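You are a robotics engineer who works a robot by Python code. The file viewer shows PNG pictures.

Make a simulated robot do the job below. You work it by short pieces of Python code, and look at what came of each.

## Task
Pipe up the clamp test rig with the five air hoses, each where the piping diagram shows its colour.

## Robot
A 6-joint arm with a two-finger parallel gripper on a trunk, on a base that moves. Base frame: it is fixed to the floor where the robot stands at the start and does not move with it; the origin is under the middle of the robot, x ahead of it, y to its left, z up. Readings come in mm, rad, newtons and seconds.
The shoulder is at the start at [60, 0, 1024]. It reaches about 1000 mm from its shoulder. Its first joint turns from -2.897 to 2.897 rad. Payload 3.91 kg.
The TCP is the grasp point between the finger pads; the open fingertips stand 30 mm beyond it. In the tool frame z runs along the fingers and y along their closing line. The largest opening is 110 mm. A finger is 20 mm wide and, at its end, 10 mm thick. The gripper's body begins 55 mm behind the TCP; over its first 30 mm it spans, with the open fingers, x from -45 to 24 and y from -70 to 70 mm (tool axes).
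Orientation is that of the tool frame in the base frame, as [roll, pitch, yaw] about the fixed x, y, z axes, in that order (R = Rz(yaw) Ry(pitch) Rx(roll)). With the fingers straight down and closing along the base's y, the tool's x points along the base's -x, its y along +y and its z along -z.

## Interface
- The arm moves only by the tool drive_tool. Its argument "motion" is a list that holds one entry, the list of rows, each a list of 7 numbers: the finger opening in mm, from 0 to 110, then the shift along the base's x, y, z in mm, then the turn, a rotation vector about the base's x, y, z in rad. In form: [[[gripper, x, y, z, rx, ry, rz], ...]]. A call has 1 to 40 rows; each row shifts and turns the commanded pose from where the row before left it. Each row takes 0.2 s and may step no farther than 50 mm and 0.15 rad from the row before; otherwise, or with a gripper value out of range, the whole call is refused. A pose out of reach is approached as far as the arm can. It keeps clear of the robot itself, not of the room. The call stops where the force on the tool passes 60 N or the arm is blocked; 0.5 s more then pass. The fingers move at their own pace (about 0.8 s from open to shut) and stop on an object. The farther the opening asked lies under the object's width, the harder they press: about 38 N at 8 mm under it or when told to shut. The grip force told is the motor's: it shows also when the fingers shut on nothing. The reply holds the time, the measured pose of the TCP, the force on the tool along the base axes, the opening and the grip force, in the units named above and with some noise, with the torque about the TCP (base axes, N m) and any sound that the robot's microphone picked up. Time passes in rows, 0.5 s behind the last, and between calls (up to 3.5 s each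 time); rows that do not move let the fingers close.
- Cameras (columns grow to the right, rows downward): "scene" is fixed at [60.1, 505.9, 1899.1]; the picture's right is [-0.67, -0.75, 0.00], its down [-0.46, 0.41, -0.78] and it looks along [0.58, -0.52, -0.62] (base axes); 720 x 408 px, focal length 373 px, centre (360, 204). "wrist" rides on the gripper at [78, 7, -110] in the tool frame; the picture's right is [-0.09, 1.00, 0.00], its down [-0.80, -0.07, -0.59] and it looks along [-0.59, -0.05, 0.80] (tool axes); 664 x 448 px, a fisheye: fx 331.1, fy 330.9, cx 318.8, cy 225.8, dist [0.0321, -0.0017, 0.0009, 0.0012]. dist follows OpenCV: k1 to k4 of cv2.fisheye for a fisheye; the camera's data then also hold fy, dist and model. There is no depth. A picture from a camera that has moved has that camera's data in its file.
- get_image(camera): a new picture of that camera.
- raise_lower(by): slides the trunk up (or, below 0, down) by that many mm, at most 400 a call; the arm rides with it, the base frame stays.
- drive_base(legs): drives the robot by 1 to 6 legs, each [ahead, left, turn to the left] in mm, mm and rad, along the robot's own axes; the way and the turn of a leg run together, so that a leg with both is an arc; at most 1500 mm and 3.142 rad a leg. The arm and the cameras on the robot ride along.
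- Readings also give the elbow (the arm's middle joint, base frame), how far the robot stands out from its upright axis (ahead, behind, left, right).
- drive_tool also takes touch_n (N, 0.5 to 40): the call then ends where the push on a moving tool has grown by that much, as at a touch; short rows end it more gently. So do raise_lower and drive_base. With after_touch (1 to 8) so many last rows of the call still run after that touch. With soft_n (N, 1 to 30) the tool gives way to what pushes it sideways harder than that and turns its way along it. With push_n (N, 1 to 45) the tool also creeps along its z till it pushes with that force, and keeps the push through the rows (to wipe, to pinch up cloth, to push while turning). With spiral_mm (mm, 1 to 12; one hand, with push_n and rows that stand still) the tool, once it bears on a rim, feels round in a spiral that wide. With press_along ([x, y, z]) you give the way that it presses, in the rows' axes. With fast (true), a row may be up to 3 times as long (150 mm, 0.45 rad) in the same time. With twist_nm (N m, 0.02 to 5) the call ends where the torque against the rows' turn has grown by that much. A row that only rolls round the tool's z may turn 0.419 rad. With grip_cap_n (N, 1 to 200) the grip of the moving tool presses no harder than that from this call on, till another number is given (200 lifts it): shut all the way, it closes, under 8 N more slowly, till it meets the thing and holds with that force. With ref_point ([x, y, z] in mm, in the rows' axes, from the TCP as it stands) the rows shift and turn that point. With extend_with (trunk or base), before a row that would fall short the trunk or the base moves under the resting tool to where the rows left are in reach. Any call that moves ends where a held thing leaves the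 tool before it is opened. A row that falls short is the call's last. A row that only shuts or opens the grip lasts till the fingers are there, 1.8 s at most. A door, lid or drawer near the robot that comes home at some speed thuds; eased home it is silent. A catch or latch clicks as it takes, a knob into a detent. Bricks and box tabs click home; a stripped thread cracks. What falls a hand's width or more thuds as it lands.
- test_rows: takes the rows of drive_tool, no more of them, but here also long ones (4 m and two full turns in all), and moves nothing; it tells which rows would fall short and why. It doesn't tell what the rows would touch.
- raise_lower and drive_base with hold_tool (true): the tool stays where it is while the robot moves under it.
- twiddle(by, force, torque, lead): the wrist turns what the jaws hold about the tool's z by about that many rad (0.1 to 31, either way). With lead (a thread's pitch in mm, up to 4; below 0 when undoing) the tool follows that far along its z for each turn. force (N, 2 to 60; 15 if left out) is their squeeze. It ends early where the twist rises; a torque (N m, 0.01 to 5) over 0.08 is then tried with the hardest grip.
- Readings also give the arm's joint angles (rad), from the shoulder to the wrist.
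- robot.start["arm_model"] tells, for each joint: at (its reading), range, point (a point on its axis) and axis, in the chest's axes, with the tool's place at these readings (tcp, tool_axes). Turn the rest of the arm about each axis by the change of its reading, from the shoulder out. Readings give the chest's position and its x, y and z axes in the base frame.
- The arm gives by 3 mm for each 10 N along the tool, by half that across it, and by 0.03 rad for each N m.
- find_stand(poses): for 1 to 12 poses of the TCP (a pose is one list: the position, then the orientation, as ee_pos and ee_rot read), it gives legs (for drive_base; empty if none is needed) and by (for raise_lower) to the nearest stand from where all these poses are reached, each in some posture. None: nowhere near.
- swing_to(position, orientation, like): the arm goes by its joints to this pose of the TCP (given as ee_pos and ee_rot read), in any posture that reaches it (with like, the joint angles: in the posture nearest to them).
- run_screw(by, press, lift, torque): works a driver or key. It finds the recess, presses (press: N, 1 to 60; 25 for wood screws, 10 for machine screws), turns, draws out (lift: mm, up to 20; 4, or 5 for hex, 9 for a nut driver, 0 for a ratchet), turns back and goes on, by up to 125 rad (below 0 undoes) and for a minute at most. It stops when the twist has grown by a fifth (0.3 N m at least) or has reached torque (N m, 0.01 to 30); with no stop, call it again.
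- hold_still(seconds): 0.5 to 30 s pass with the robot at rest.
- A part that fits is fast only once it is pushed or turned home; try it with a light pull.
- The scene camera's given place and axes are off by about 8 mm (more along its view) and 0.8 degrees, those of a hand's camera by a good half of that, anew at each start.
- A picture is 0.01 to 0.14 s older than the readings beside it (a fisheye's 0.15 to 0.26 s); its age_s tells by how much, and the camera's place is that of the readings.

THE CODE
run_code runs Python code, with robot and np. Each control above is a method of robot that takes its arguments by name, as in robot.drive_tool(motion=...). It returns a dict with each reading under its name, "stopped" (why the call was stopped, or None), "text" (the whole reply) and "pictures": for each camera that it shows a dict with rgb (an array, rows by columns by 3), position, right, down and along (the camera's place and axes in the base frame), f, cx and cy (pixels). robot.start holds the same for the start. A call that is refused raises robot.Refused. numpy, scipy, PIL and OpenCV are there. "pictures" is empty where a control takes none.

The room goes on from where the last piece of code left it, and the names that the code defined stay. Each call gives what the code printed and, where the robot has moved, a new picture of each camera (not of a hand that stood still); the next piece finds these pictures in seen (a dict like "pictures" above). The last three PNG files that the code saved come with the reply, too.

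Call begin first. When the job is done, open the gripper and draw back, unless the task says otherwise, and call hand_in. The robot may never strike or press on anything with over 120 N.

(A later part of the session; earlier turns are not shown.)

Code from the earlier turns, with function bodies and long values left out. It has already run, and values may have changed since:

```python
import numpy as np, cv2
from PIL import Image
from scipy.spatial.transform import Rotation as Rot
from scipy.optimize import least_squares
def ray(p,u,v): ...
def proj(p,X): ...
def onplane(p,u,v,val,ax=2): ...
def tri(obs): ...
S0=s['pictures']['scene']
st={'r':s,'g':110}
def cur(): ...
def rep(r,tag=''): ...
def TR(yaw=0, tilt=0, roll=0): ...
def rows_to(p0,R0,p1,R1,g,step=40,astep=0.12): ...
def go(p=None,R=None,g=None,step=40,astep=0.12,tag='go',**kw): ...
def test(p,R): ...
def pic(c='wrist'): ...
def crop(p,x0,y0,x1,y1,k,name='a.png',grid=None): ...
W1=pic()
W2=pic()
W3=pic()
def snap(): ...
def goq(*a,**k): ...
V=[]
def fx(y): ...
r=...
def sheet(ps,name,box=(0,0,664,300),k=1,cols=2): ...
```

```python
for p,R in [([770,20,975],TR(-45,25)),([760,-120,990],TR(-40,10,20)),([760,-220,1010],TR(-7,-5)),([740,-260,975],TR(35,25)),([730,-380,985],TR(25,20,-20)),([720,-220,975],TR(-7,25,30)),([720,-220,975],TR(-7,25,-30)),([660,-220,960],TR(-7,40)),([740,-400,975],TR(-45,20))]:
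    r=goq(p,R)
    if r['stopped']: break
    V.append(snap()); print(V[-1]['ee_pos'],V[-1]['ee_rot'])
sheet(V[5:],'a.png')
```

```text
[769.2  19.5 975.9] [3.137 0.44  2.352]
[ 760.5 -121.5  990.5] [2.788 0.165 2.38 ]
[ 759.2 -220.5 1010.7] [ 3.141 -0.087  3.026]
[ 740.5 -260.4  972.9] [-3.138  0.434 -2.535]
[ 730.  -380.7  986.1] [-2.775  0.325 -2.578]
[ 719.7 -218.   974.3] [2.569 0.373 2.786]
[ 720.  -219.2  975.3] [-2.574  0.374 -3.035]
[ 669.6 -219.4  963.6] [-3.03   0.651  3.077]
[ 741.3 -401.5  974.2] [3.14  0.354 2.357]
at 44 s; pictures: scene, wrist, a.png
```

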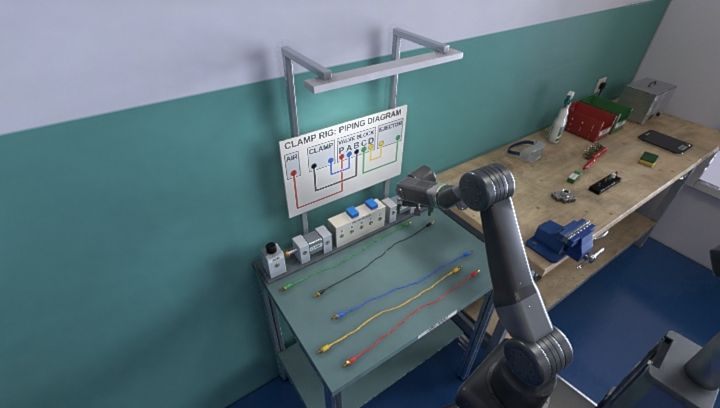

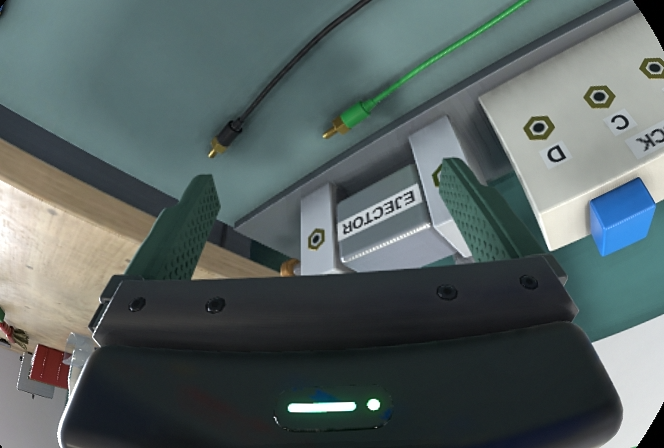

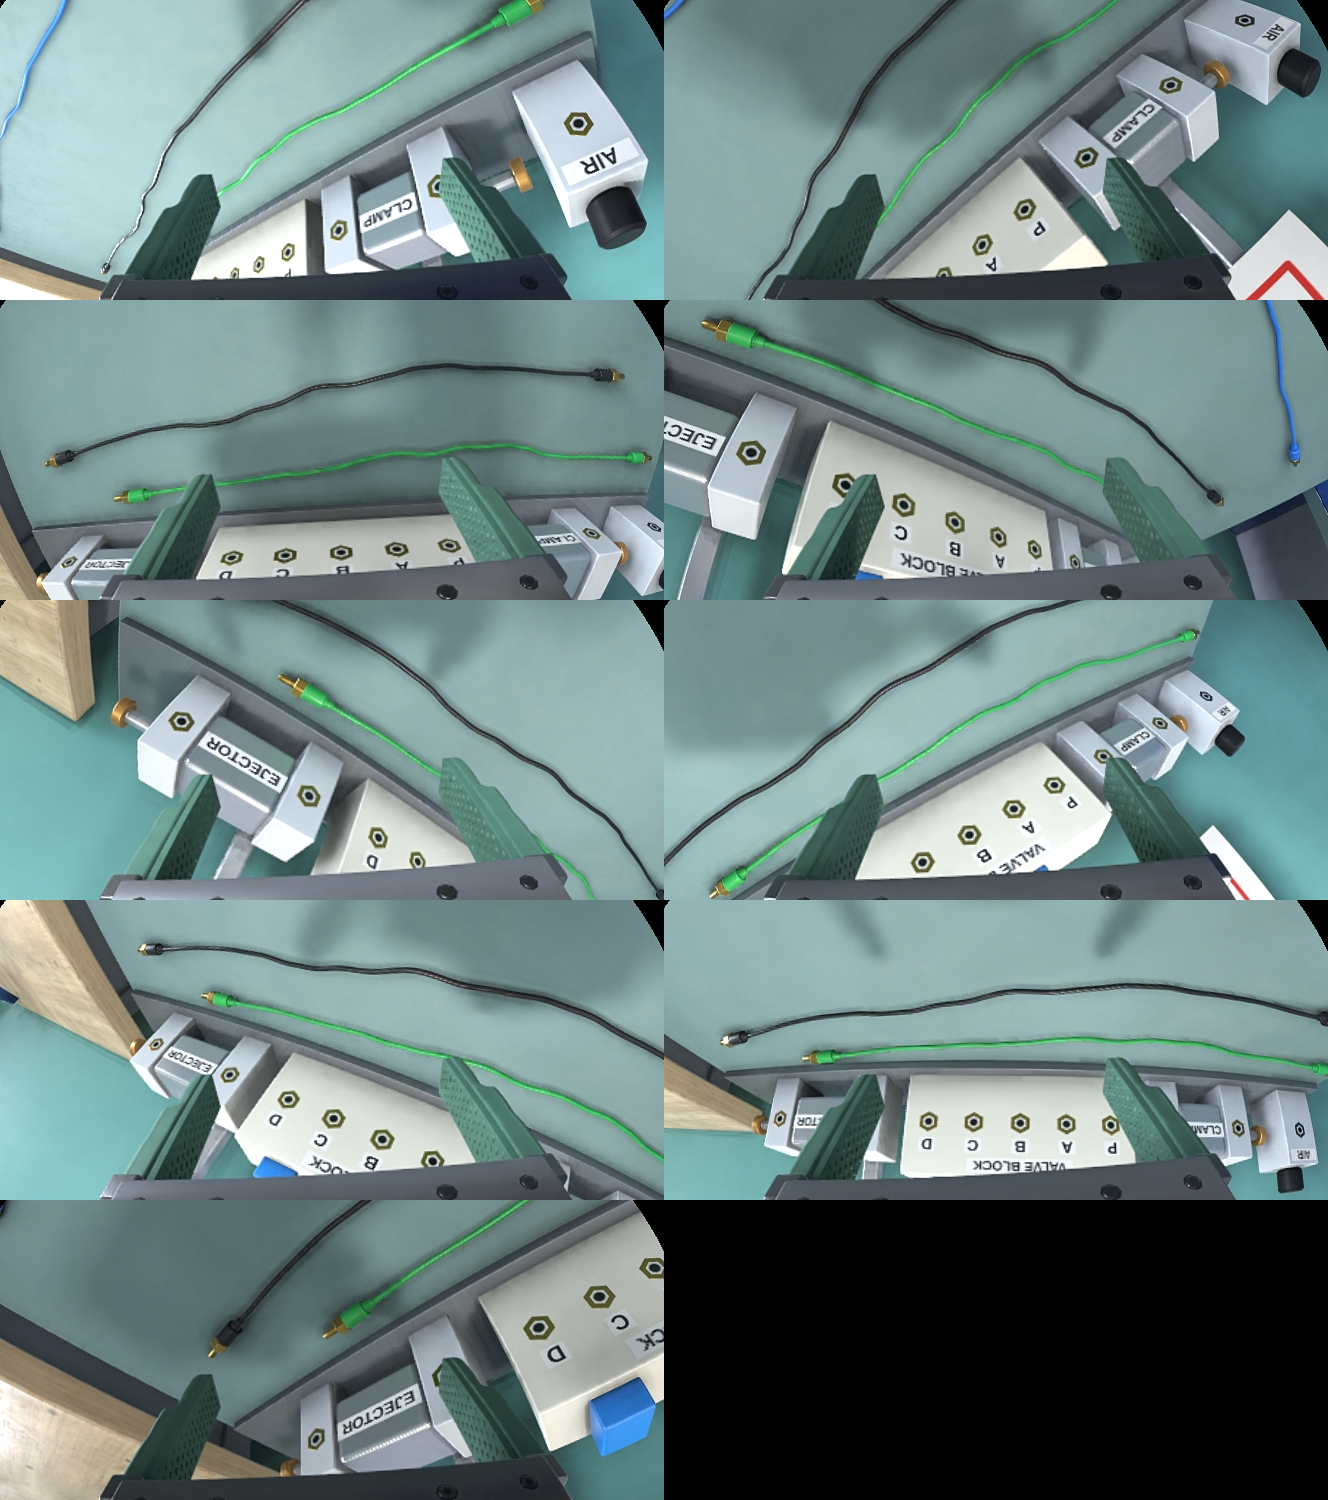

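```python
man={0:dict(ER=(259,211),EL=(414,201),C=(543,196),B=(583,194),A=(617,193),P=(644,192)),
1:dict(ER=(141,217),EL=(275,207),D=(367,201),C=(427,198),A=(530,193),P=(571,191),CR=(618,190)),
2:dict(EL=(144,221),C=(278,210),B=(340,206),A=(400,202),CR=(527,197),CL=(606,194)),
3:dict(D=(74,225),C=(110,222),B=(152,219),P=(256,211),CR=(341,206),AIR=(573,196)),
4:dict(C=(15,233),B=(40,231),A=(70,229),P=(105,226),CL=(279,213),AIR=(422,204)),
5:dict(AIR=(578,124),CR=(339,230),P=(288,252),A=(259,264)),
6:dict(AIR=(580,20),CL=(507,85),CR=(422,157),P=(361,209),A=(319,245)),
7:dict(D=(231,256),C=(285,254),B=(341,252),A=(396,249),CL=(588,233),ER=(68,263)),
8:dict(EL=(87,153),C=(239,205),B=(291,222),A=(334,236),CR=(411,262)),
9:dict(ER=(181,121),EL=(309,196),D=(377,237)),
10:dict(C=(258,262),B=(305,235),A=(350,209),P=(390,185),CR=(439,156),CL=(496,123),AIR=(542,96)),
11:dict(ER=(156,144),EL=(229,174),D=(288,199),C=(333,219),B=(382,239)),
12:dict(ER=(116,219),D=(264,222),C=(309,222),B=(356,223),A=(402,224),P=(447,225),CL=(574,228),AIR=(635,229)),
13:dict(ER=(316,239),D=(539,127),C=(599,96))}
def refine(p,u,v,rad=5.5):
    im=p['rgb'].astype(np.float32)
    g=im[...,1]*0.5+im[...,0]*0.5
    K=6
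    x0,y0=int(u)-14,int(v)-14
    pad=cv2.copyMakeBorder(g,20,20,20,20,cv2.BORDER_REPLICATE)
    sub=cv2.resize(pad[y0+20:y0+49,x0+20:x0+49],None,fx=K,fy=K,interpolation=cv2.INTER_CUBIC)
    cx,cy=int((u-x0+.5)*K),int((v-y0+.5)*K)
    w=sub[cy-12:cy+13,cx-12:cx+13]; iy,ix=np.unravel_index(cv2.GaussianBlur(w,(0,0),3).argmin(),w.shape)
    cy,cx=cy-12+iy,cx-12+ix
    lo=sub[cy,cx]; hi=np.percentile(sub[cy-40:cy+40,cx-40:cx+40],90)
    for f in (0.45,0.35,0.25,0.15):
        m=(sub<lo+f*(hi-lo)).astype(np.uint8)
        n,lab,stt,cen=cv2.connectedComponentsWithStats(m)
        l=lab[cy,cx]
        if l>0 and max(stt[l,2],stt[l,3])<K*(2*rad+3):
            c=cen[l]
            if np.hypot(c[0]/K-.42+x0-u,c[1]/K-.42+y0-v)<2.5: return np.array([(c[0]+.5)/K-.5+x0,(c[1]+.5)/K-.5+y0])
    return None
obs=[]
for i,d in man.items():
    for k,(u,v) in d.items():
        c=refine(V[i],u,v)
        if c is None: print('none',i,k); continue
        obs.append((i,k,c))
names=['AIR','CL','CR','P','A','B','C','D','EL','ER']
P0={k:tri([(V[i],*c) for i,kk,c in obs if kk==k]) for k in names}
for k in names: print(k,P0[k])
def camR(p): return np.stack([p['right'],p['down'],p['along']],1)
for p in V:
    Rt=Rot.from_euler('xyz',p['ee_rot'])
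    print(Rt.inv().apply(p['position']-p['ee_pos']),(Rt.inv()*Rot.from_matrix(camR(p))).as_rotvec())
```

```text
none 7 CL
AIR (array([894.809, 131.036, 912.952]), [1.98, 2.92, 0.16, 2.24, 1.97, 0.7])
CL (array([879.802,  23.515, 913.477]), [1.15, 3.67, 1.96, 1.37, 0.56])
CR (array([868.359, -69.117, 912.444]), [0.75, 1.18, 2.67, 0.27, 1.84, 2.26, 1.63])
P (array([ 859.812, -132.286,  912.065]), [1.58, 0.79, 2.36, 3.9, 0.88, 2.11, 1.68, 0.35])
A (array([ 853.966, -176.698,  911.928]), [1.42, 0.6, 1.2, 4.18, 0.58, 1.89, 0.63, 2.24, 1.67, 0.69])
B (array([ 847.132, -221.552,  911.222]), [2.16, 1.61, 1.62, 3.28, 1.56, 1.53, 2.5, 1.2, 0.54])
C (array([ 841.958, -266.573,  911.034]), [1.84, 1.09, 1.44, 2.08, 3.87, 0.94, 1.81, 2.11, 1.74, 0.11, 3.79])
D (array([ 836.698, -311.448,  910.43 ]), [1.21, 2.31, 0.39, 1.04, 1.76, 0.24, 3.39])
EL (array([ 827.53 , -378.587,  909.891]), [2.0, 1.1, 0.41, 2.26, 0.72, 1.51])
ER (array([ 813.258, -492.415,  909.784]), [1.2, 0.21, 2.05, 1.73, 2.46, 0.69, 2.9])
[  79.784    5.462 -110.675] [-0.483 -0.525  1.596]
[  78.73     5.761 -109.823] [-0.481 -0.523  1.599]
[  78.731    7.945 -111.051] [-0.481 -0.525  1.599]
[  78.682    5.799 -109.386] [-0.482 -0.526  1.597]
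[  79.503    5.317 -110.498] [-0.484 -0.525  1.598]
[  77.747    6.024 -109.966] [-0.483 -0.525  1.596]
[  79.62     7.19  -111.328] [-0.483 -0.524  1.596]
[  78.295    7.723 -110.008] [-0.481 -0.526  1.6  ]
[  78.652    6.816 -110.765] [-0.48  -0.524  1.595]
[  77.836    9.083 -110.479] [-0.478 -0.526  1.599]
[  77.875    6.804 -111.083] [-0.481 -0.528  1.595]
[  77.402    6.939 -110.014] [-0.483 -0.523  1.596]
[  79.81     5.729 -109.636] [-0.485 -0.527  1.596]
[  78.06     5.071 -109.012] [-0.481 -0.528  1.596]
at 44 s; pictures: none, as the robot has not moved
```

```python
Tc=np.mean([Rot.from_euler('xyz',p['ee_rot']).inv().apply(p['position']-p['ee_pos']) for p in V],0)
Rc=Rot.from_rotvec(np.mean([(Rot.from_euler('xyz',p['ee_rot']).inv()*Rot.from_matrix(camR(p))).as_rotvec() for p in V],0))
print(Tc,Rc.as_matrix().T)
def mk(p,pos,R):
    q=dict(p);M=R.as_matrix();q.update(position=pos,right=M[:,0],down=M[:,1],along=M[:,2]);return q
def basepose(p,w):
    Rt=Rot.from_euler('xyz',p['ee_rot'])
    pb=p['ee_pos']+Rt.apply(Tc);Rb=Rt*Rc
    pa=p['position'];Ra=Rot.from_matrix(camR(p))
    return pa*(1-w)+pb*w, Ra*Rot.from_rotvec(w*(Ra.inv()*Rb).as_rotvec())
def corr(p,d,w):
    pos,R=basepose(p,w)
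    return mk(p,pos+R.apply(d[:3]),R*Rot.from_rotvec(d[3:6]))
for w in (0,0.5,1):
    def f(x):
        C=[corr(p,x[:6],w) for p in V];X=x[6:].reshape(-1,3)
        return np.concatenate([proj(C[i],X[names.index(k)])-c for i,k,c in obs]+[x[:3]/10,x[3:6]/0.02])
    o=least_squares(f,np.concatenate([np.zeros(6)]+[P0[k][0] for k in names]))
    print(w,o.x[:6],np.sqrt(np.mean(o.fun**2)));print(o.x[6:].reshape(-1,3))
```

```text
[  78.623    6.547 -110.266] [[-0.088  0.996 -0.001]
 [-0.801 -0.071 -0.594]
 [-0.592 -0.052  0.804]]
0 [-5.497  1.832  1.636  0.004  0.006 -0.01 ] 0.5835607050339741
[[ 892.099  127.1    910.96 ]
 [ 877.624   19.686  911.939]
 [ 867.114  -73.31   911.337]
 [ 859.175 -136.067  911.235]
 [ 854.034 -180.48   911.286]
 [ 848.144 -225.307  911.385]
 [ 842.98  -270.297  911.061]
 [ 837.38  -315.275  910.94 ]
 [ 829.308 -382.309  911.125]
 [ 814.347 -495.649  911.473]]
0.5 [-4.881  1.824  1.596  0.002  0.005 -0.01 ] 0.3280452268650825
[[ 893.032  127.563  910.895]
 [ 878.706   19.783  911.831]
 [ 867.55   -73.279  911.612]
 [ 859.553 -135.901  911.742]
 [ 854.184 -180.49   911.868]
 [ 848.475 -225.239  911.865]
 [ 842.998 -270.006  911.86 ]
 [ 837.531 -314.897  911.844]
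 [ 829.078 -382.011  912.014]
 [ 814.682 -495.222  912.414]]
1 [-4.26   1.837  1.552 -0.     0.003 -0.011] 0.4564060490492581
[[ 893.991  128.036  910.827]
 [ 879.797   19.878  911.727]
 [ 867.989  -73.251  911.895]
 [ 859.932 -135.739  912.256]
 [ 854.334 -180.5    912.457]
 [ 848.809 -225.171  912.354]
 [ 843.024 -269.714  912.664]
 [ 837.695 -314.517  912.751]
 [ 828.864 -381.715  912.902]
 [ 815.04  -494.816  913.347]]
at 44 s; pictures: none, as the robot has not moved
```

```python
w=0.55
o=least_squares(f,np.concatenate([np.zeros(6)]+[P0[k][0] for k in names]))
DC=o.x[:6]; PORT={k:o.x[6:].reshape(-1,3)[i] for i,k in enumerate(names)}
def cam(p): return corr(p,DC,0.55)
def toolcam(p): return mk(p,Tc+Rc.apply(DC[:3]),Rc*Rot.from_rotvec(DC[3:]))
TC=toolcam(V[2])
print(TC['position'])
for X in ([10,55,30],[-10,55,30],[10,-55,30],[-10,-55,30]): print(X,proj(TC,X))
for uv,y in (((442.5,157.5),55),((438.5,192.5),55),((211.5,174),-55),((220,207),-55)): print(onplane(TC,*uv,y,1))
A=crop(V[2],160,150,260,250,6,None,grid=10);B=crop(V[2],410,140,510,240,6,None,grid=10)
Image.fromarray(np.hstack([A,B])).save('a.png')
A=crop(V[0],300,80,400,140,7,None,grid=10);B=crop(V[8],25,5,125,65,7,None,grid=10);C=crop(V[9],260,60,360,120,7,None,grid=10);D=crop(V[13],300,90,400,150,7,None,grid=10)
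Image.fromarray(np.vstack([np.hstack([A,B]),np.hstack([C,D])])).save('b.png')
```

```text
[  76.642    1.535 -110.067]
[10, 55, 30] [441.542 157.428]
[-10, 55, 30] [437.143 193.099]
[10, -55, 30] [213.979 172.247]
[-10, -55, 30] [223.155 206.476]
[10.564 55.    28.708]
[-8.567 55.    28.195]
[ 10.946 -55.     26.361]
[ -7.501 -55.     25.696]
at 44 s; pictures: a.png, b.png
```

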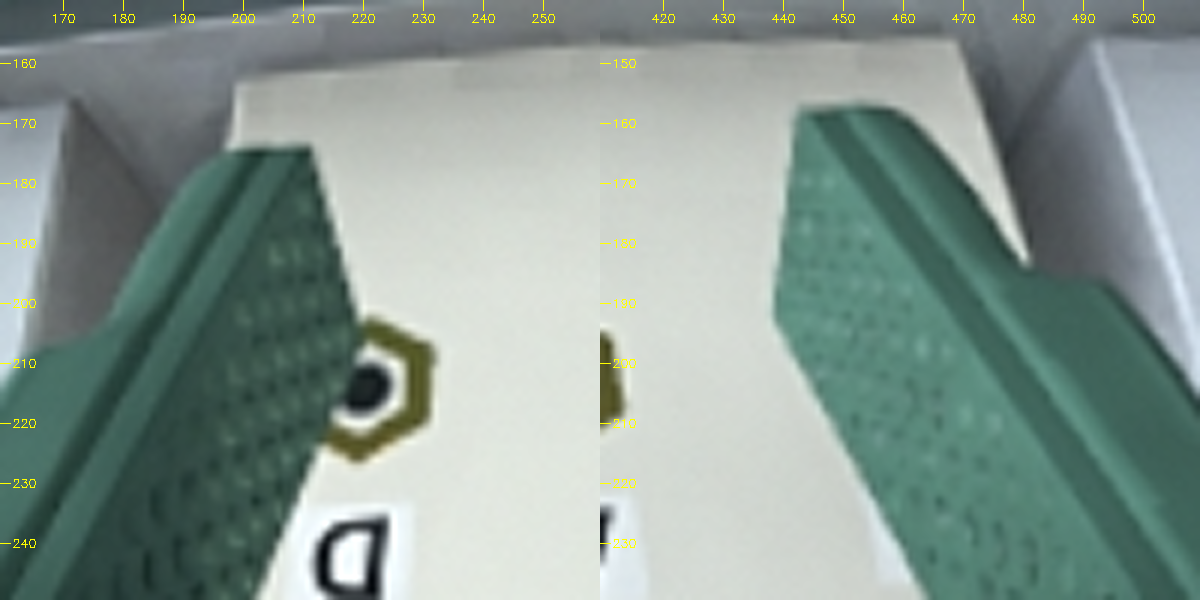

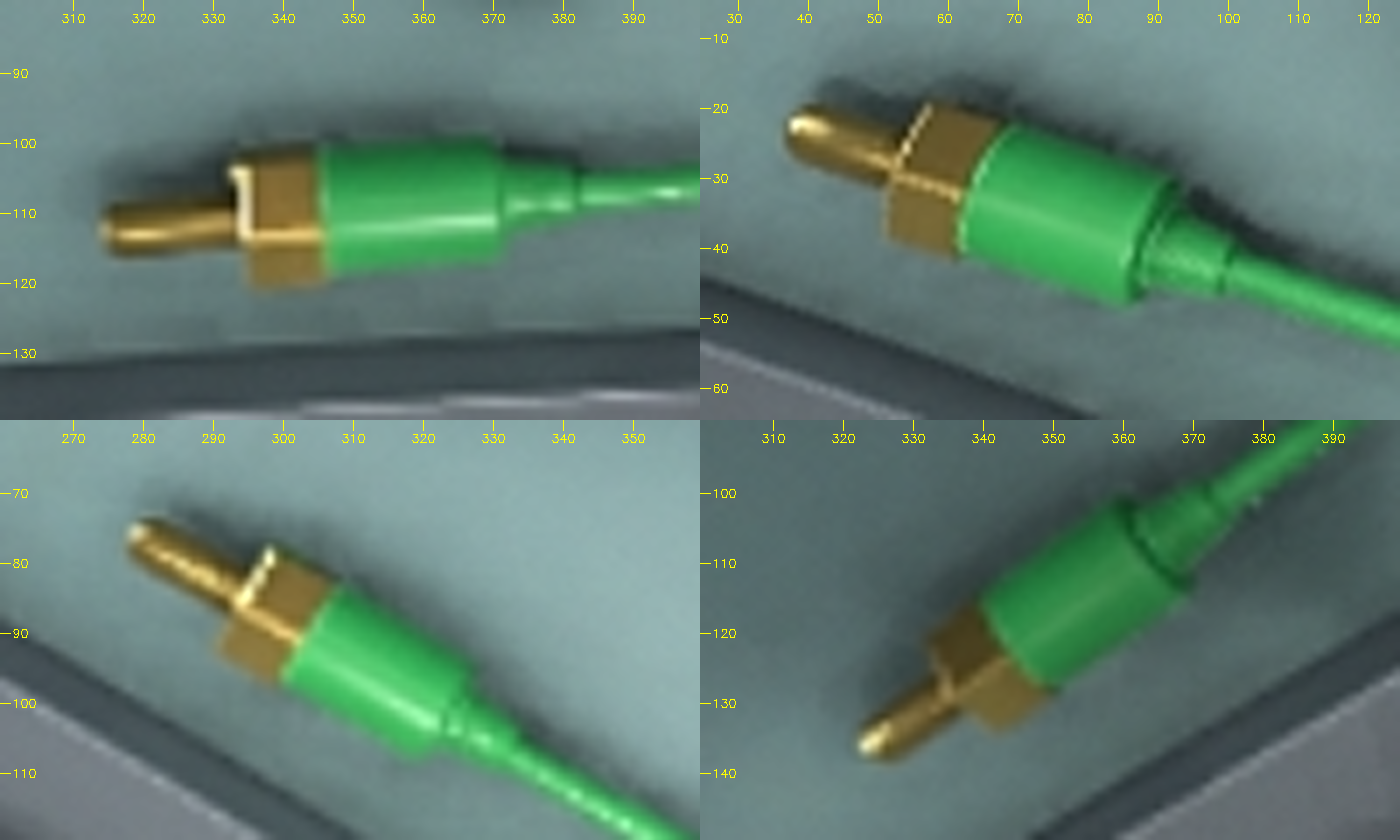

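```python
C={i:cam(V[i]) for i in range(len(V))}
tip=tri([(C[0],314,112.5),(C[8],36.8,22.5),(C[9],277.7,75),(C[13],322.3,137)])
hexf=tri([(C[0],334.5,111),(C[8],54.5,29),(C[9],294.8,84.8),(C[13],336.5,127)])
bf=tri([(C[0],345.5,109.7),(C[8],66,31.7),(C[9],303.8,90.2),(C[13],344.7,121.3)])
bb=tri([(C[0],370.5,108),(C[8],90,39),(C[9],323.5,101.5),(C[13],365,107.3)])
sr=tri([(C[0],382,107.3),(C[8],100,42),(C[9],332.3,106.5),(C[13],373.5,102)])
for x in (tip,hexf,bf,bb,sr): print(x,np.linalg.norm(x[0]-tip[0]))
d=np.linalg.norm(bf[0]-C[0]['position']); print(d,18.3/331*d,7/331*d)
print('plate corner',tri([(C[0],143,152),(C[9],123,18),(C[13],235,226)]))
# rectified top view of the table
def topview(ps,z=851,x0=330,x1=930,y0=-600,y1=260,res=0.8):
    xs=np.arange(x1,x0,-res);ys=np.arange(y1,y0,-res)
    X=np.stack(np.broadcast_arrays(xs[:,None],ys[None,:],z),-1).astype(float)
    uv=proj(ps,X.reshape(-1,3)).reshape(len(xs),len(ys),2).astype(np.float32)
    o=cv2.remap(ps['rgb'],uv[...,0],uv[...,1],cv2.INTER_CUBIC)
    gs=50 if res>0.3 else 10
    for x in range((int(x0)//gs+1)*gs,int(x1),gs):
        Y=int((x1-x)/res);cv2.line(o,(0,Y),(8,Y),(255,255,0),1);cv2.putText(o,str(x),(10,Y+4),0,0.4,(255,255,0),1)
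    for y in range((int(y0)//gs+1)*gs,int(y1),gs):
        Xp=int((y1-y)/res);cv2.line(o,(Xp,0),(Xp,8),(255,255,0),1);cv2.putText(o,str(y),(Xp-14,20),0,0.4,(255,255,0),1)
    return o
Image.fromarray(topview(C[7],z=bf[0][2])).save('a.png')
Image.fromarray(topview(S0,z=bf[0][2])).save('b.png')
```

```text
(array([ 780.585, -445.106,  858.646]), [0.64, 0.98, 0.73, 0.89]) 0.0
(array([ 781.508, -430.434,  859.498]), [0.5, 0.98, 0.26, 0.84]) 14.725690833663766
(array([ 782.768, -422.684,  858.538]), [0.44, 1.09, 0.44, 1.11]) 22.528198112016238
(array([ 785.627, -405.204,  856.755]), [0.23, 0.77, 0.44, 0.61]) 40.264222870997784
(array([ 785.501, -397.351,  857.676]), [0.47, 0.77, 0.44, 0.79]) 48.01777618736018
237.0028338134529 13.103177821106309 5.012144521734654
plate corner (array([ 791.106, -600.647,  853.713]), [2.38, 0.82, 1.56])
at 44 s; pictures: a.png, b.png
```

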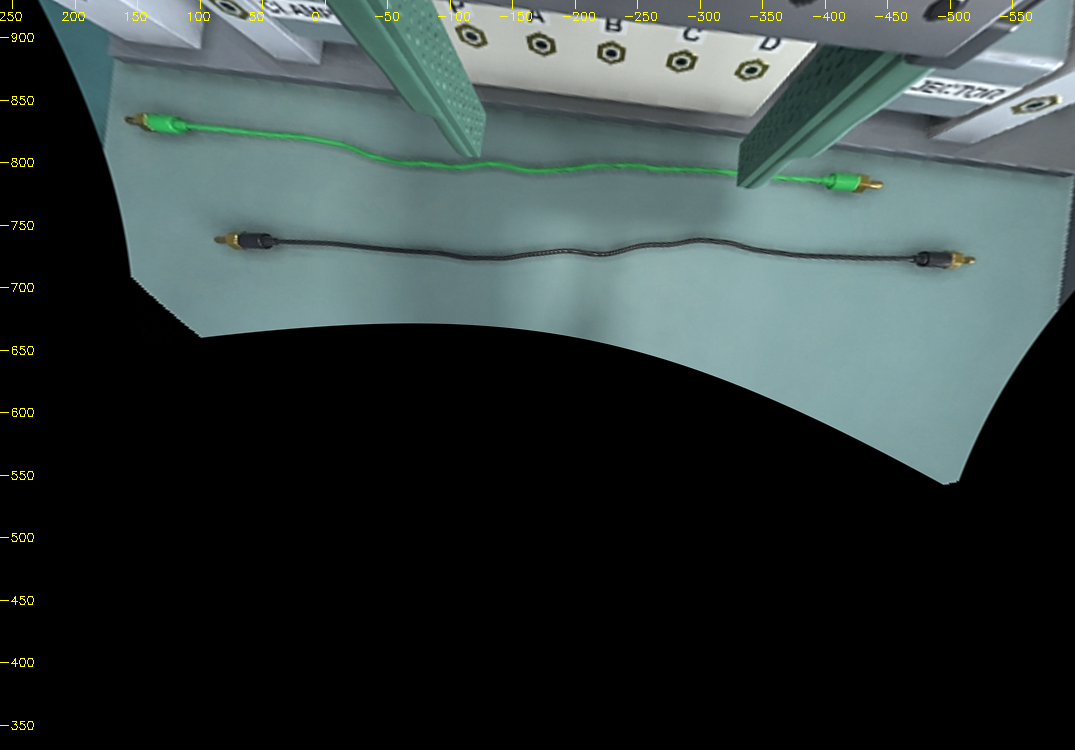

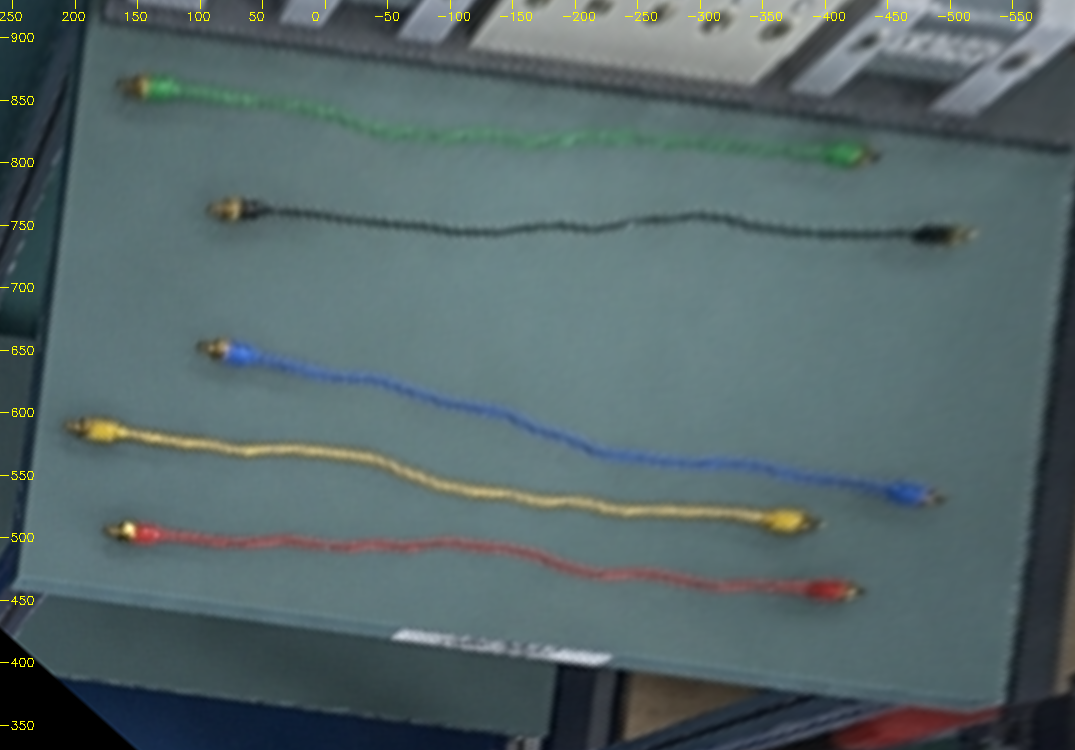

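```python
YAW=-7.1
N=np.array([np.cos(np.radians(YAW)),np.sin(np.radians(YAW)),0]); L=np.array([-N[1],N[0],0]); Z=np.array([0,0,1.])
print({k:np.round([v@N,v@L,v[2]],1).tolist() for k,v in PORT.items()})
F0=np.mean([v@N for v in PORT.values()])
def faceview(p,l0=-520,l1=300,z0=840,z1=1060,res=0.6,off=0):
    ls=np.arange(l1,l0,-res);zs=np.arange(z1,z0,-res)
    X=(F0+off)*N+ls[None,:,None]*L+zs[:,None,None]*Z
    uv=proj(p,X.reshape(-1,3)).reshape(len(zs),len(ls),2).astype(np.float32)
    o=cv2.remap(p['rgb'],uv[...,0],uv[...,1],cv2.INTER_CUBIC)
    gs=20 if res>0.3 else 10
    for z in range((int(z0)//gs+1)*gs,int(z1),gs):
        Y=int((z1-z)/res);cv2.line(o,(0,Y),(8,Y),(255,0,0),1);cv2.putText(o,str(z),(10,Y+4),0,0.4,(255,0,0),1)
    gs=50 if res>0.3 else 10
    for y in range((int(l0)//gs+1)*gs,int(l1),gs):
        Xp=int((l1-y)/res);cv2.line(o,(Xp,0),(Xp,8),(255,0,0),1);cv2.putText(o,str(y),(Xp-14,20),0,0.4,(255,0,0),1)
    return o
Image.fromarray(np.vstack([faceview(C[12],z1=1020),faceview(C[0],z1=1020),faceview(C[3],z1=1020)])).save('a.png')
W2['ee_pos']=np.array([618.3,-200.4,1051.0]);W2['ee_rot']=np.array([-3.133,0.615,3.013])
print('button top front',tri([(cam(W2),267.5,240),(C[13],603,254)]),tri([(cam(W2),267.5,222),(C[13],589,201)]))
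```

```text
{'AIR': [870.5, 237.0, 910.9], 'CL': [869.6, 128.3, 911.8], 'CR': [870.0, 34.5, 911.6], 'P': [869.8, -28.6, 911.8], 'A': [870.0, -73.5, 911.9], 'B': [869.8, -118.6, 911.9], 'C': [869.9, -163.7, 911.9], 'D': [870.0, -208.9, 911.9], 'EL': [869.9, -276.6, 912.1], 'ER': [869.7, -390.7, 912.5]}
button top front (array([ 864.452, -314.768,  986.732]), [3.82, 3.82]) (array([ 849.981, -310.141,  964.53 ]), [0.04, 0.04])
at 44 s; pictures: a.png
```

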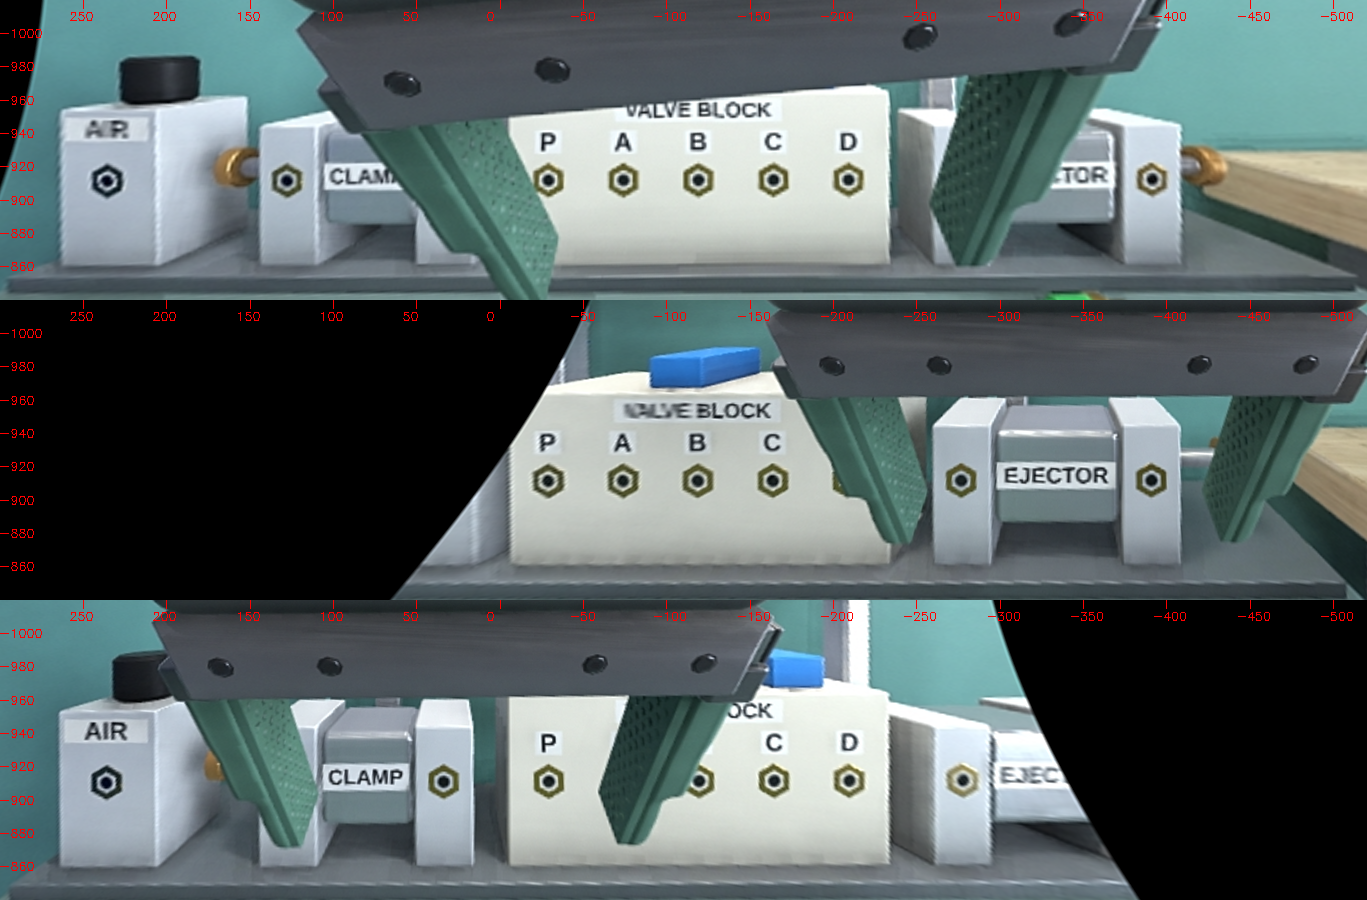

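```python
ZP=857.5
def dirv(yaw,pitch=0):
    a,b=np.radians([yaw,pitch]);return np.array([np.cos(a)*np.cos(b),np.sin(a)*np.cos(b),np.sin(b)])
def circ(c,d,r,n=40):
    a=np.cross(d,[0.3,0.2,0.9]);a/=np.linalg.norm(a);b=np.cross(d,a);t=np.linspace(0,2*np.pi,n,endpoint=False)
    return c+r*(np.cos(t)[:,None]*a+np.sin(t)[:,None]*b)
PARTS=[(0.3,14.7,2.5),(14.7,22.5,7.2),(22.5,40.3,6.5),(40.3,48,3.5)]
def hulls(c,tip,d):
    out=[]
    for s0,s1,r in PARTS:
        pts=np.vstack([circ(tip-s0*d,d,r),circ(tip-s1*d,d,r)])
        out.append(cv2.convexHull(proj(c,pts).astype(np.float32))[:,0,:])
    return out
def overlay(c,tip,d,k=7,half=(60,55),name='a.png',marks=(),both=True):
    u,v=proj(c,tip-22*d);x0,y0=max(int(u-half[0]),0),max(int(v-half[1]),0)
    o=crop(c,x0,y0,x0+2*half[0],y0+2*half[1],k,None,grid=10);o0=o.copy()
    for h in hulls(c,tip,d):
        cv2.polylines(o,[((h-[x0,y0]+.5)*k).astype(np.int32)],True,(255,0,255),1)
    for m in marks:
        q=(proj(c,m)-[x0,y0]+.5)*k;cv2.drawMarker(o,(int(q[0]),int(q[1])),(0,255,255),0,14,1)
    if both:o=np.hstack([o0,o])
    if name:Image.fromarray(o).save(name)
    return o
def gpose(tip,yaw,tilt=10,roll=0,e=4.5,back=32):
    R=TR(yaw,tilt,roll);zt=R.apply([0,0,1.])
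    return np.array(tip)-back*dirv(yaw)-(30-e)*zt,R
tip=np.array([721.5,-519,ZP]);yaw=-91
p,R=gpose(tip,yaw)
go(p+[0,0,100],R,g=36);go(p+[0,0,25],R)
H=snap();c=cam(H)
overlay(c,tip,dirv(yaw))
```

```text
go t 45.8 pos [721.6, -482.8, 983.3] rot [-3.138, 0.168, 1.547] F [-0.6, 0.3, 0.5] T [-0.02, -0.01, 0.0] op 36.5 gf 0.0 stop None
    ["joints allow a turn about the tool's z of: [1.571, -4.189]"]
go t 46.8 pos [724.6, -482.5, 905.9] rot [3.137, 0.179, 1.558] F [0.3, 0.4, 0.7] T [-0.01, 0.0, -0.02] op 36.5 gf 0.0 stop None
    ["joints allow a turn about the tool's z of: [1.571, -4.189]"]
at 47 s; pictures: scene, wrist, a.png
```

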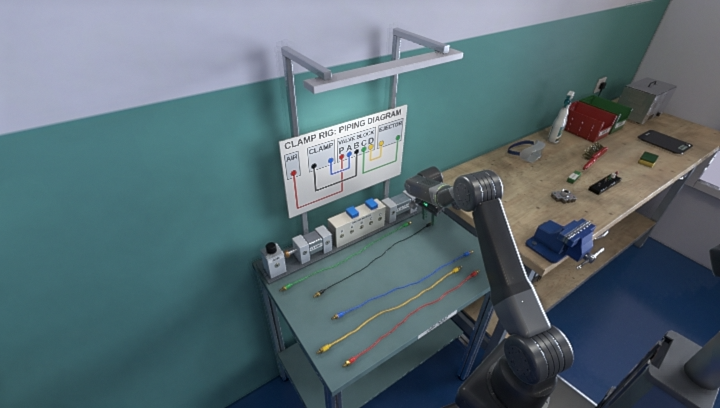

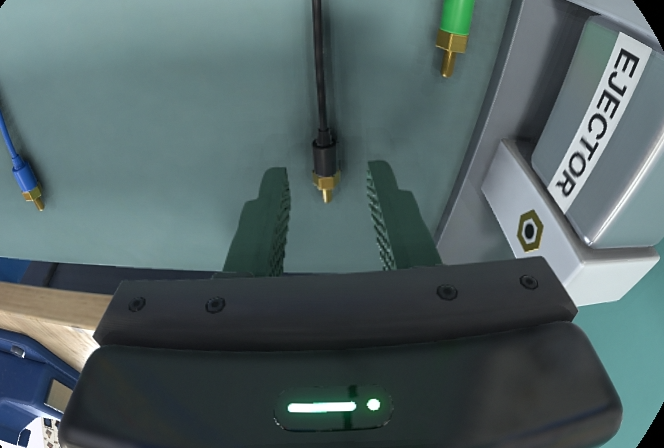

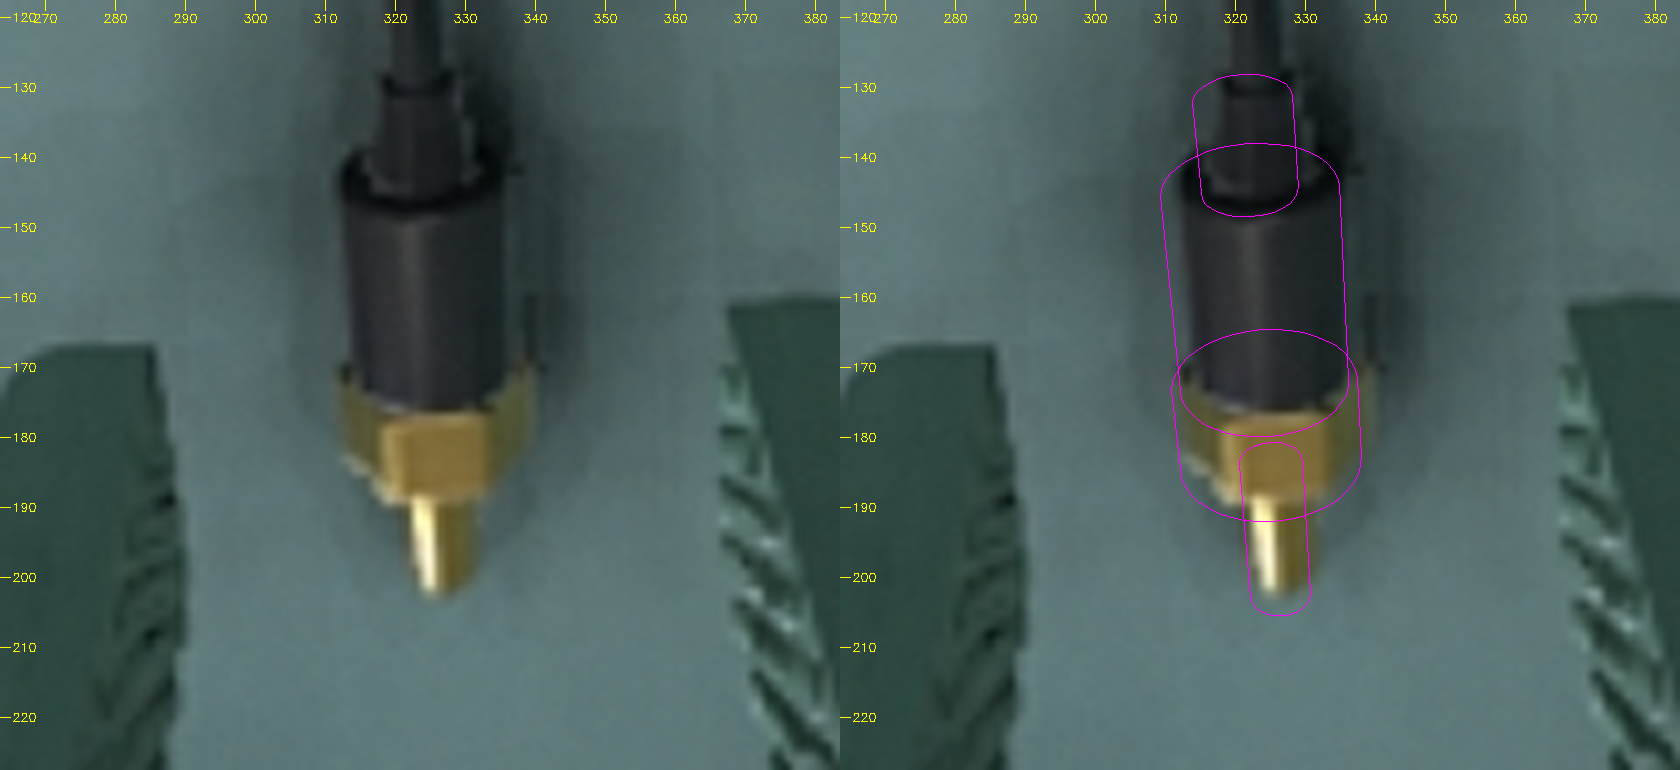

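```python
PARTS=[(0.8,15,2.4),(15,22.5,7.0),(22.5,40.3,6.0),(40.3,48,3.3)]
def rel(d,g=None,n=1,rot=(0,0,0),tag='rel',**kw):
    if g is not None: st['g']=g
    d=np.array(d,float)/n;rot=np.array(rot,float)/n
    return rep(robot.drive_tool(motion=[[[float(st['g'])]+list(map(float,d))+list(map(float,rot))]*n],**kw),tag)
def avgpose(n=3):
    P=[];Rs=[];F=[]
    for i in range(n):
        r=robot.hold_still(seconds=0.5);P.append(r['ee_pos']);Rs.append(Rot.from_euler('xyz',r['ee_rot']).as_quat());F.append(r['contact_force'])
    r=dict(r);R=Rot.from_quat(Rs).mean();r['ee_pos']=np.mean(P,0).round(2).tolist();r['ee_rot']=R.as_euler('xyz').round(4).tolist();r['contact_force']=np.mean(F,0).round(2).tolist()
    st['r']=r;return r
tip=np.array([722.3,-518,ZP])
p,R=gpose(tip,yaw);print(p)
avgpose()
go(p+[0,0,7],R,g=28)
r=rel([0,0,-12],n=12,touch_n=2.5)
print(avgpose()['ee_pos'],st['r']['contact_force'])
```

```text
[ 722.936 -481.578  882.613]
go t 49.6 pos [720.1, -482.0, 890.8] rot [-3.136, 0.171, 1.559] F [-0.3, -0.3, 0.0] T [0.0, 0.0, 0.0] op 28.5 gf 0.2 stop None
    ["joints allow a turn about the tool's z of: [1.571, -4.189]"]
rel t 52.5 pos [721.5, -480.8, 880.9] rot [-3.136, 0.171, 1.562] F [0.2, -0.7, 1.1] T [0.03, -0.02, 0.01] op 28.5 gf 0.2 stop stopped in row 12: the force on the tool changed by as much as was asked; the commanded pose now lies on the row's line, as far along as the tool got
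    ["joints allow a turn about the tool's z of: [1.571, -4.189]", "stopped in row 12: the force on the tool changed by as much as was asked; the commanded pose now lies on the row's line, as far along as the tool got"]
[721.6, -480.87, 880.83] [-0.1, 0.33, -0.37]
at 54 s; pictures: scene, wrist
```

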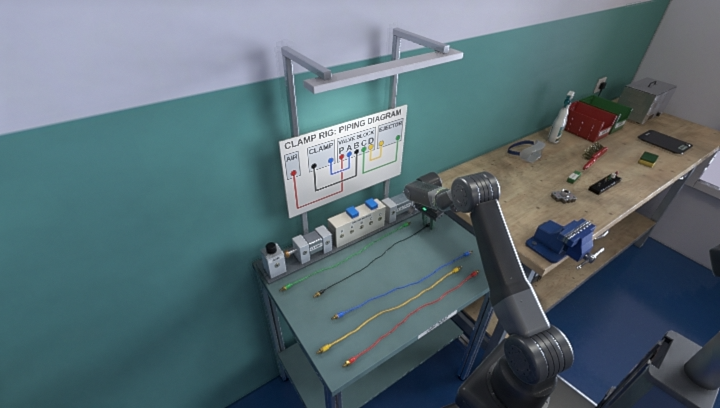

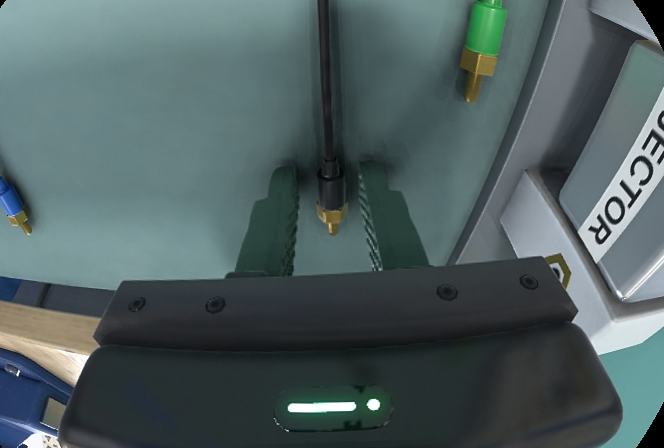

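```python
ZP=856.5
rel([0.7,0,0.8])
rel([0,0,0],g=0)
H1=snap()
rel([0,0,50],n=3)
H2=snap()
print(H2['ee_pos'],H2['op'],st['r']['contact_force'])
A=crop(H1,280,140,380,260,6,None,grid=10);B=crop(H2,280,140,380,260,6,None,grid=10)
Image.fromarray(np.hstack([A,B])).save('a.png')
```

```text
rel t 54.5 pos [721.9, -481.1, 882.2] rot [-3.135, 0.17, 1.558] F [0.6, -0.4, -0.2] T [0.0, -0.01, -0.03] op 28.1 gf 0.0 stop None
    ["joints allow a turn about the tool's z of: [1.571, -4.189]"]
rel t 55.3 pos [722.0, -481.2, 882.4] rot [3.139, 0.177, 1.561] F [-0.1, 0.3, -0.8] T [-0.02, -0.01, 0.03] op 13.1 gf 38.7 stop None
    ['mean force: [0.19, -0.23, 0.21]', "joints allow a turn about the tool's z of: [1.571, -4.189]"]
rel t 56.8 pos [721.5, -481.4, 932.9] rot [3.139, 0.177, 1.561] F [-0.1, -0.3, -0.7] T [0.0, 0.02, -0.03] op 13.0 gf 38.0 stop None
    ["joints allow a turn about the tool's z of: [1.571, -4.189]"]
[ 721.4 -481.5  932.6] 13.0 [-0.2, -0.5, -0.4]
at 57 s; pictures: scene, wrist, a.png
```

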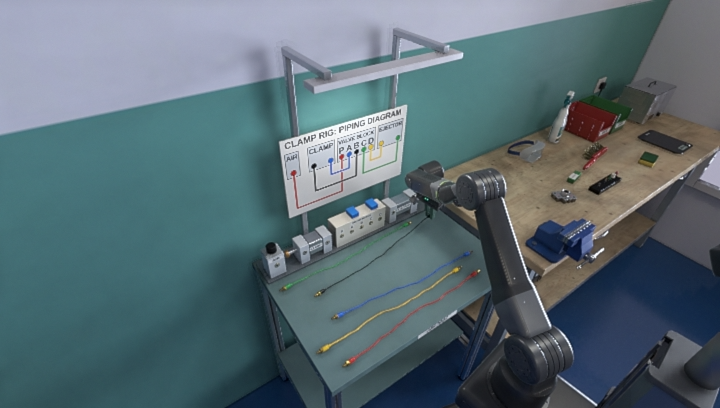

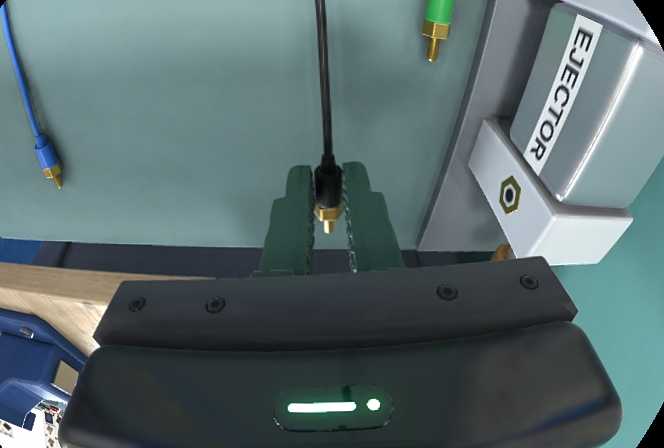

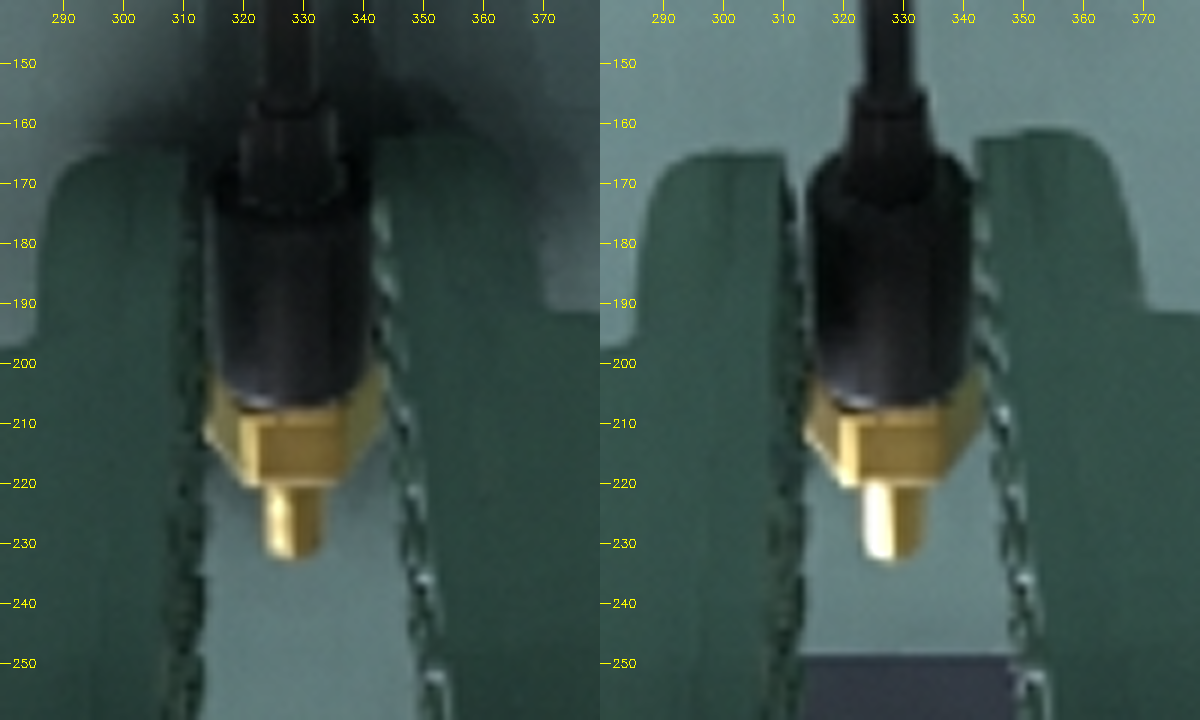

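```python
go([660,-400,990],TR(-115,10),step=25)
go([640,-200,1000],TR(-150,10),step=25)
H=snap()
def scn(name='b.png',k=5):
    p=pic('scene');crop(p,250,180,520,400,k,name);return p
Sx=scn()
```

```text
go t 58.8 pos [662.8, -397.9, 989.1] rot [-3.132, 0.175, 1.126] F [0.1, 0.1, 0.1] T [0.0, 0.03, -0.01] op 13.0 gf 38.0 stop None
    ["joints allow a turn about the tool's z of: [1.047, -4.712]"]
go t 61.4 pos [636.7, -200.9, 1001.7] rot [3.138, 0.17, 0.525] F [0.6, -0.4, 0.0] T [0.0, -0.01, 0.01] op 13.0 gf 38.1 stop None
    ["joints allow a turn about the tool's z of: [0.175, -5.585]"]
at 62 s; pictures: scene, wrist, b.png
```

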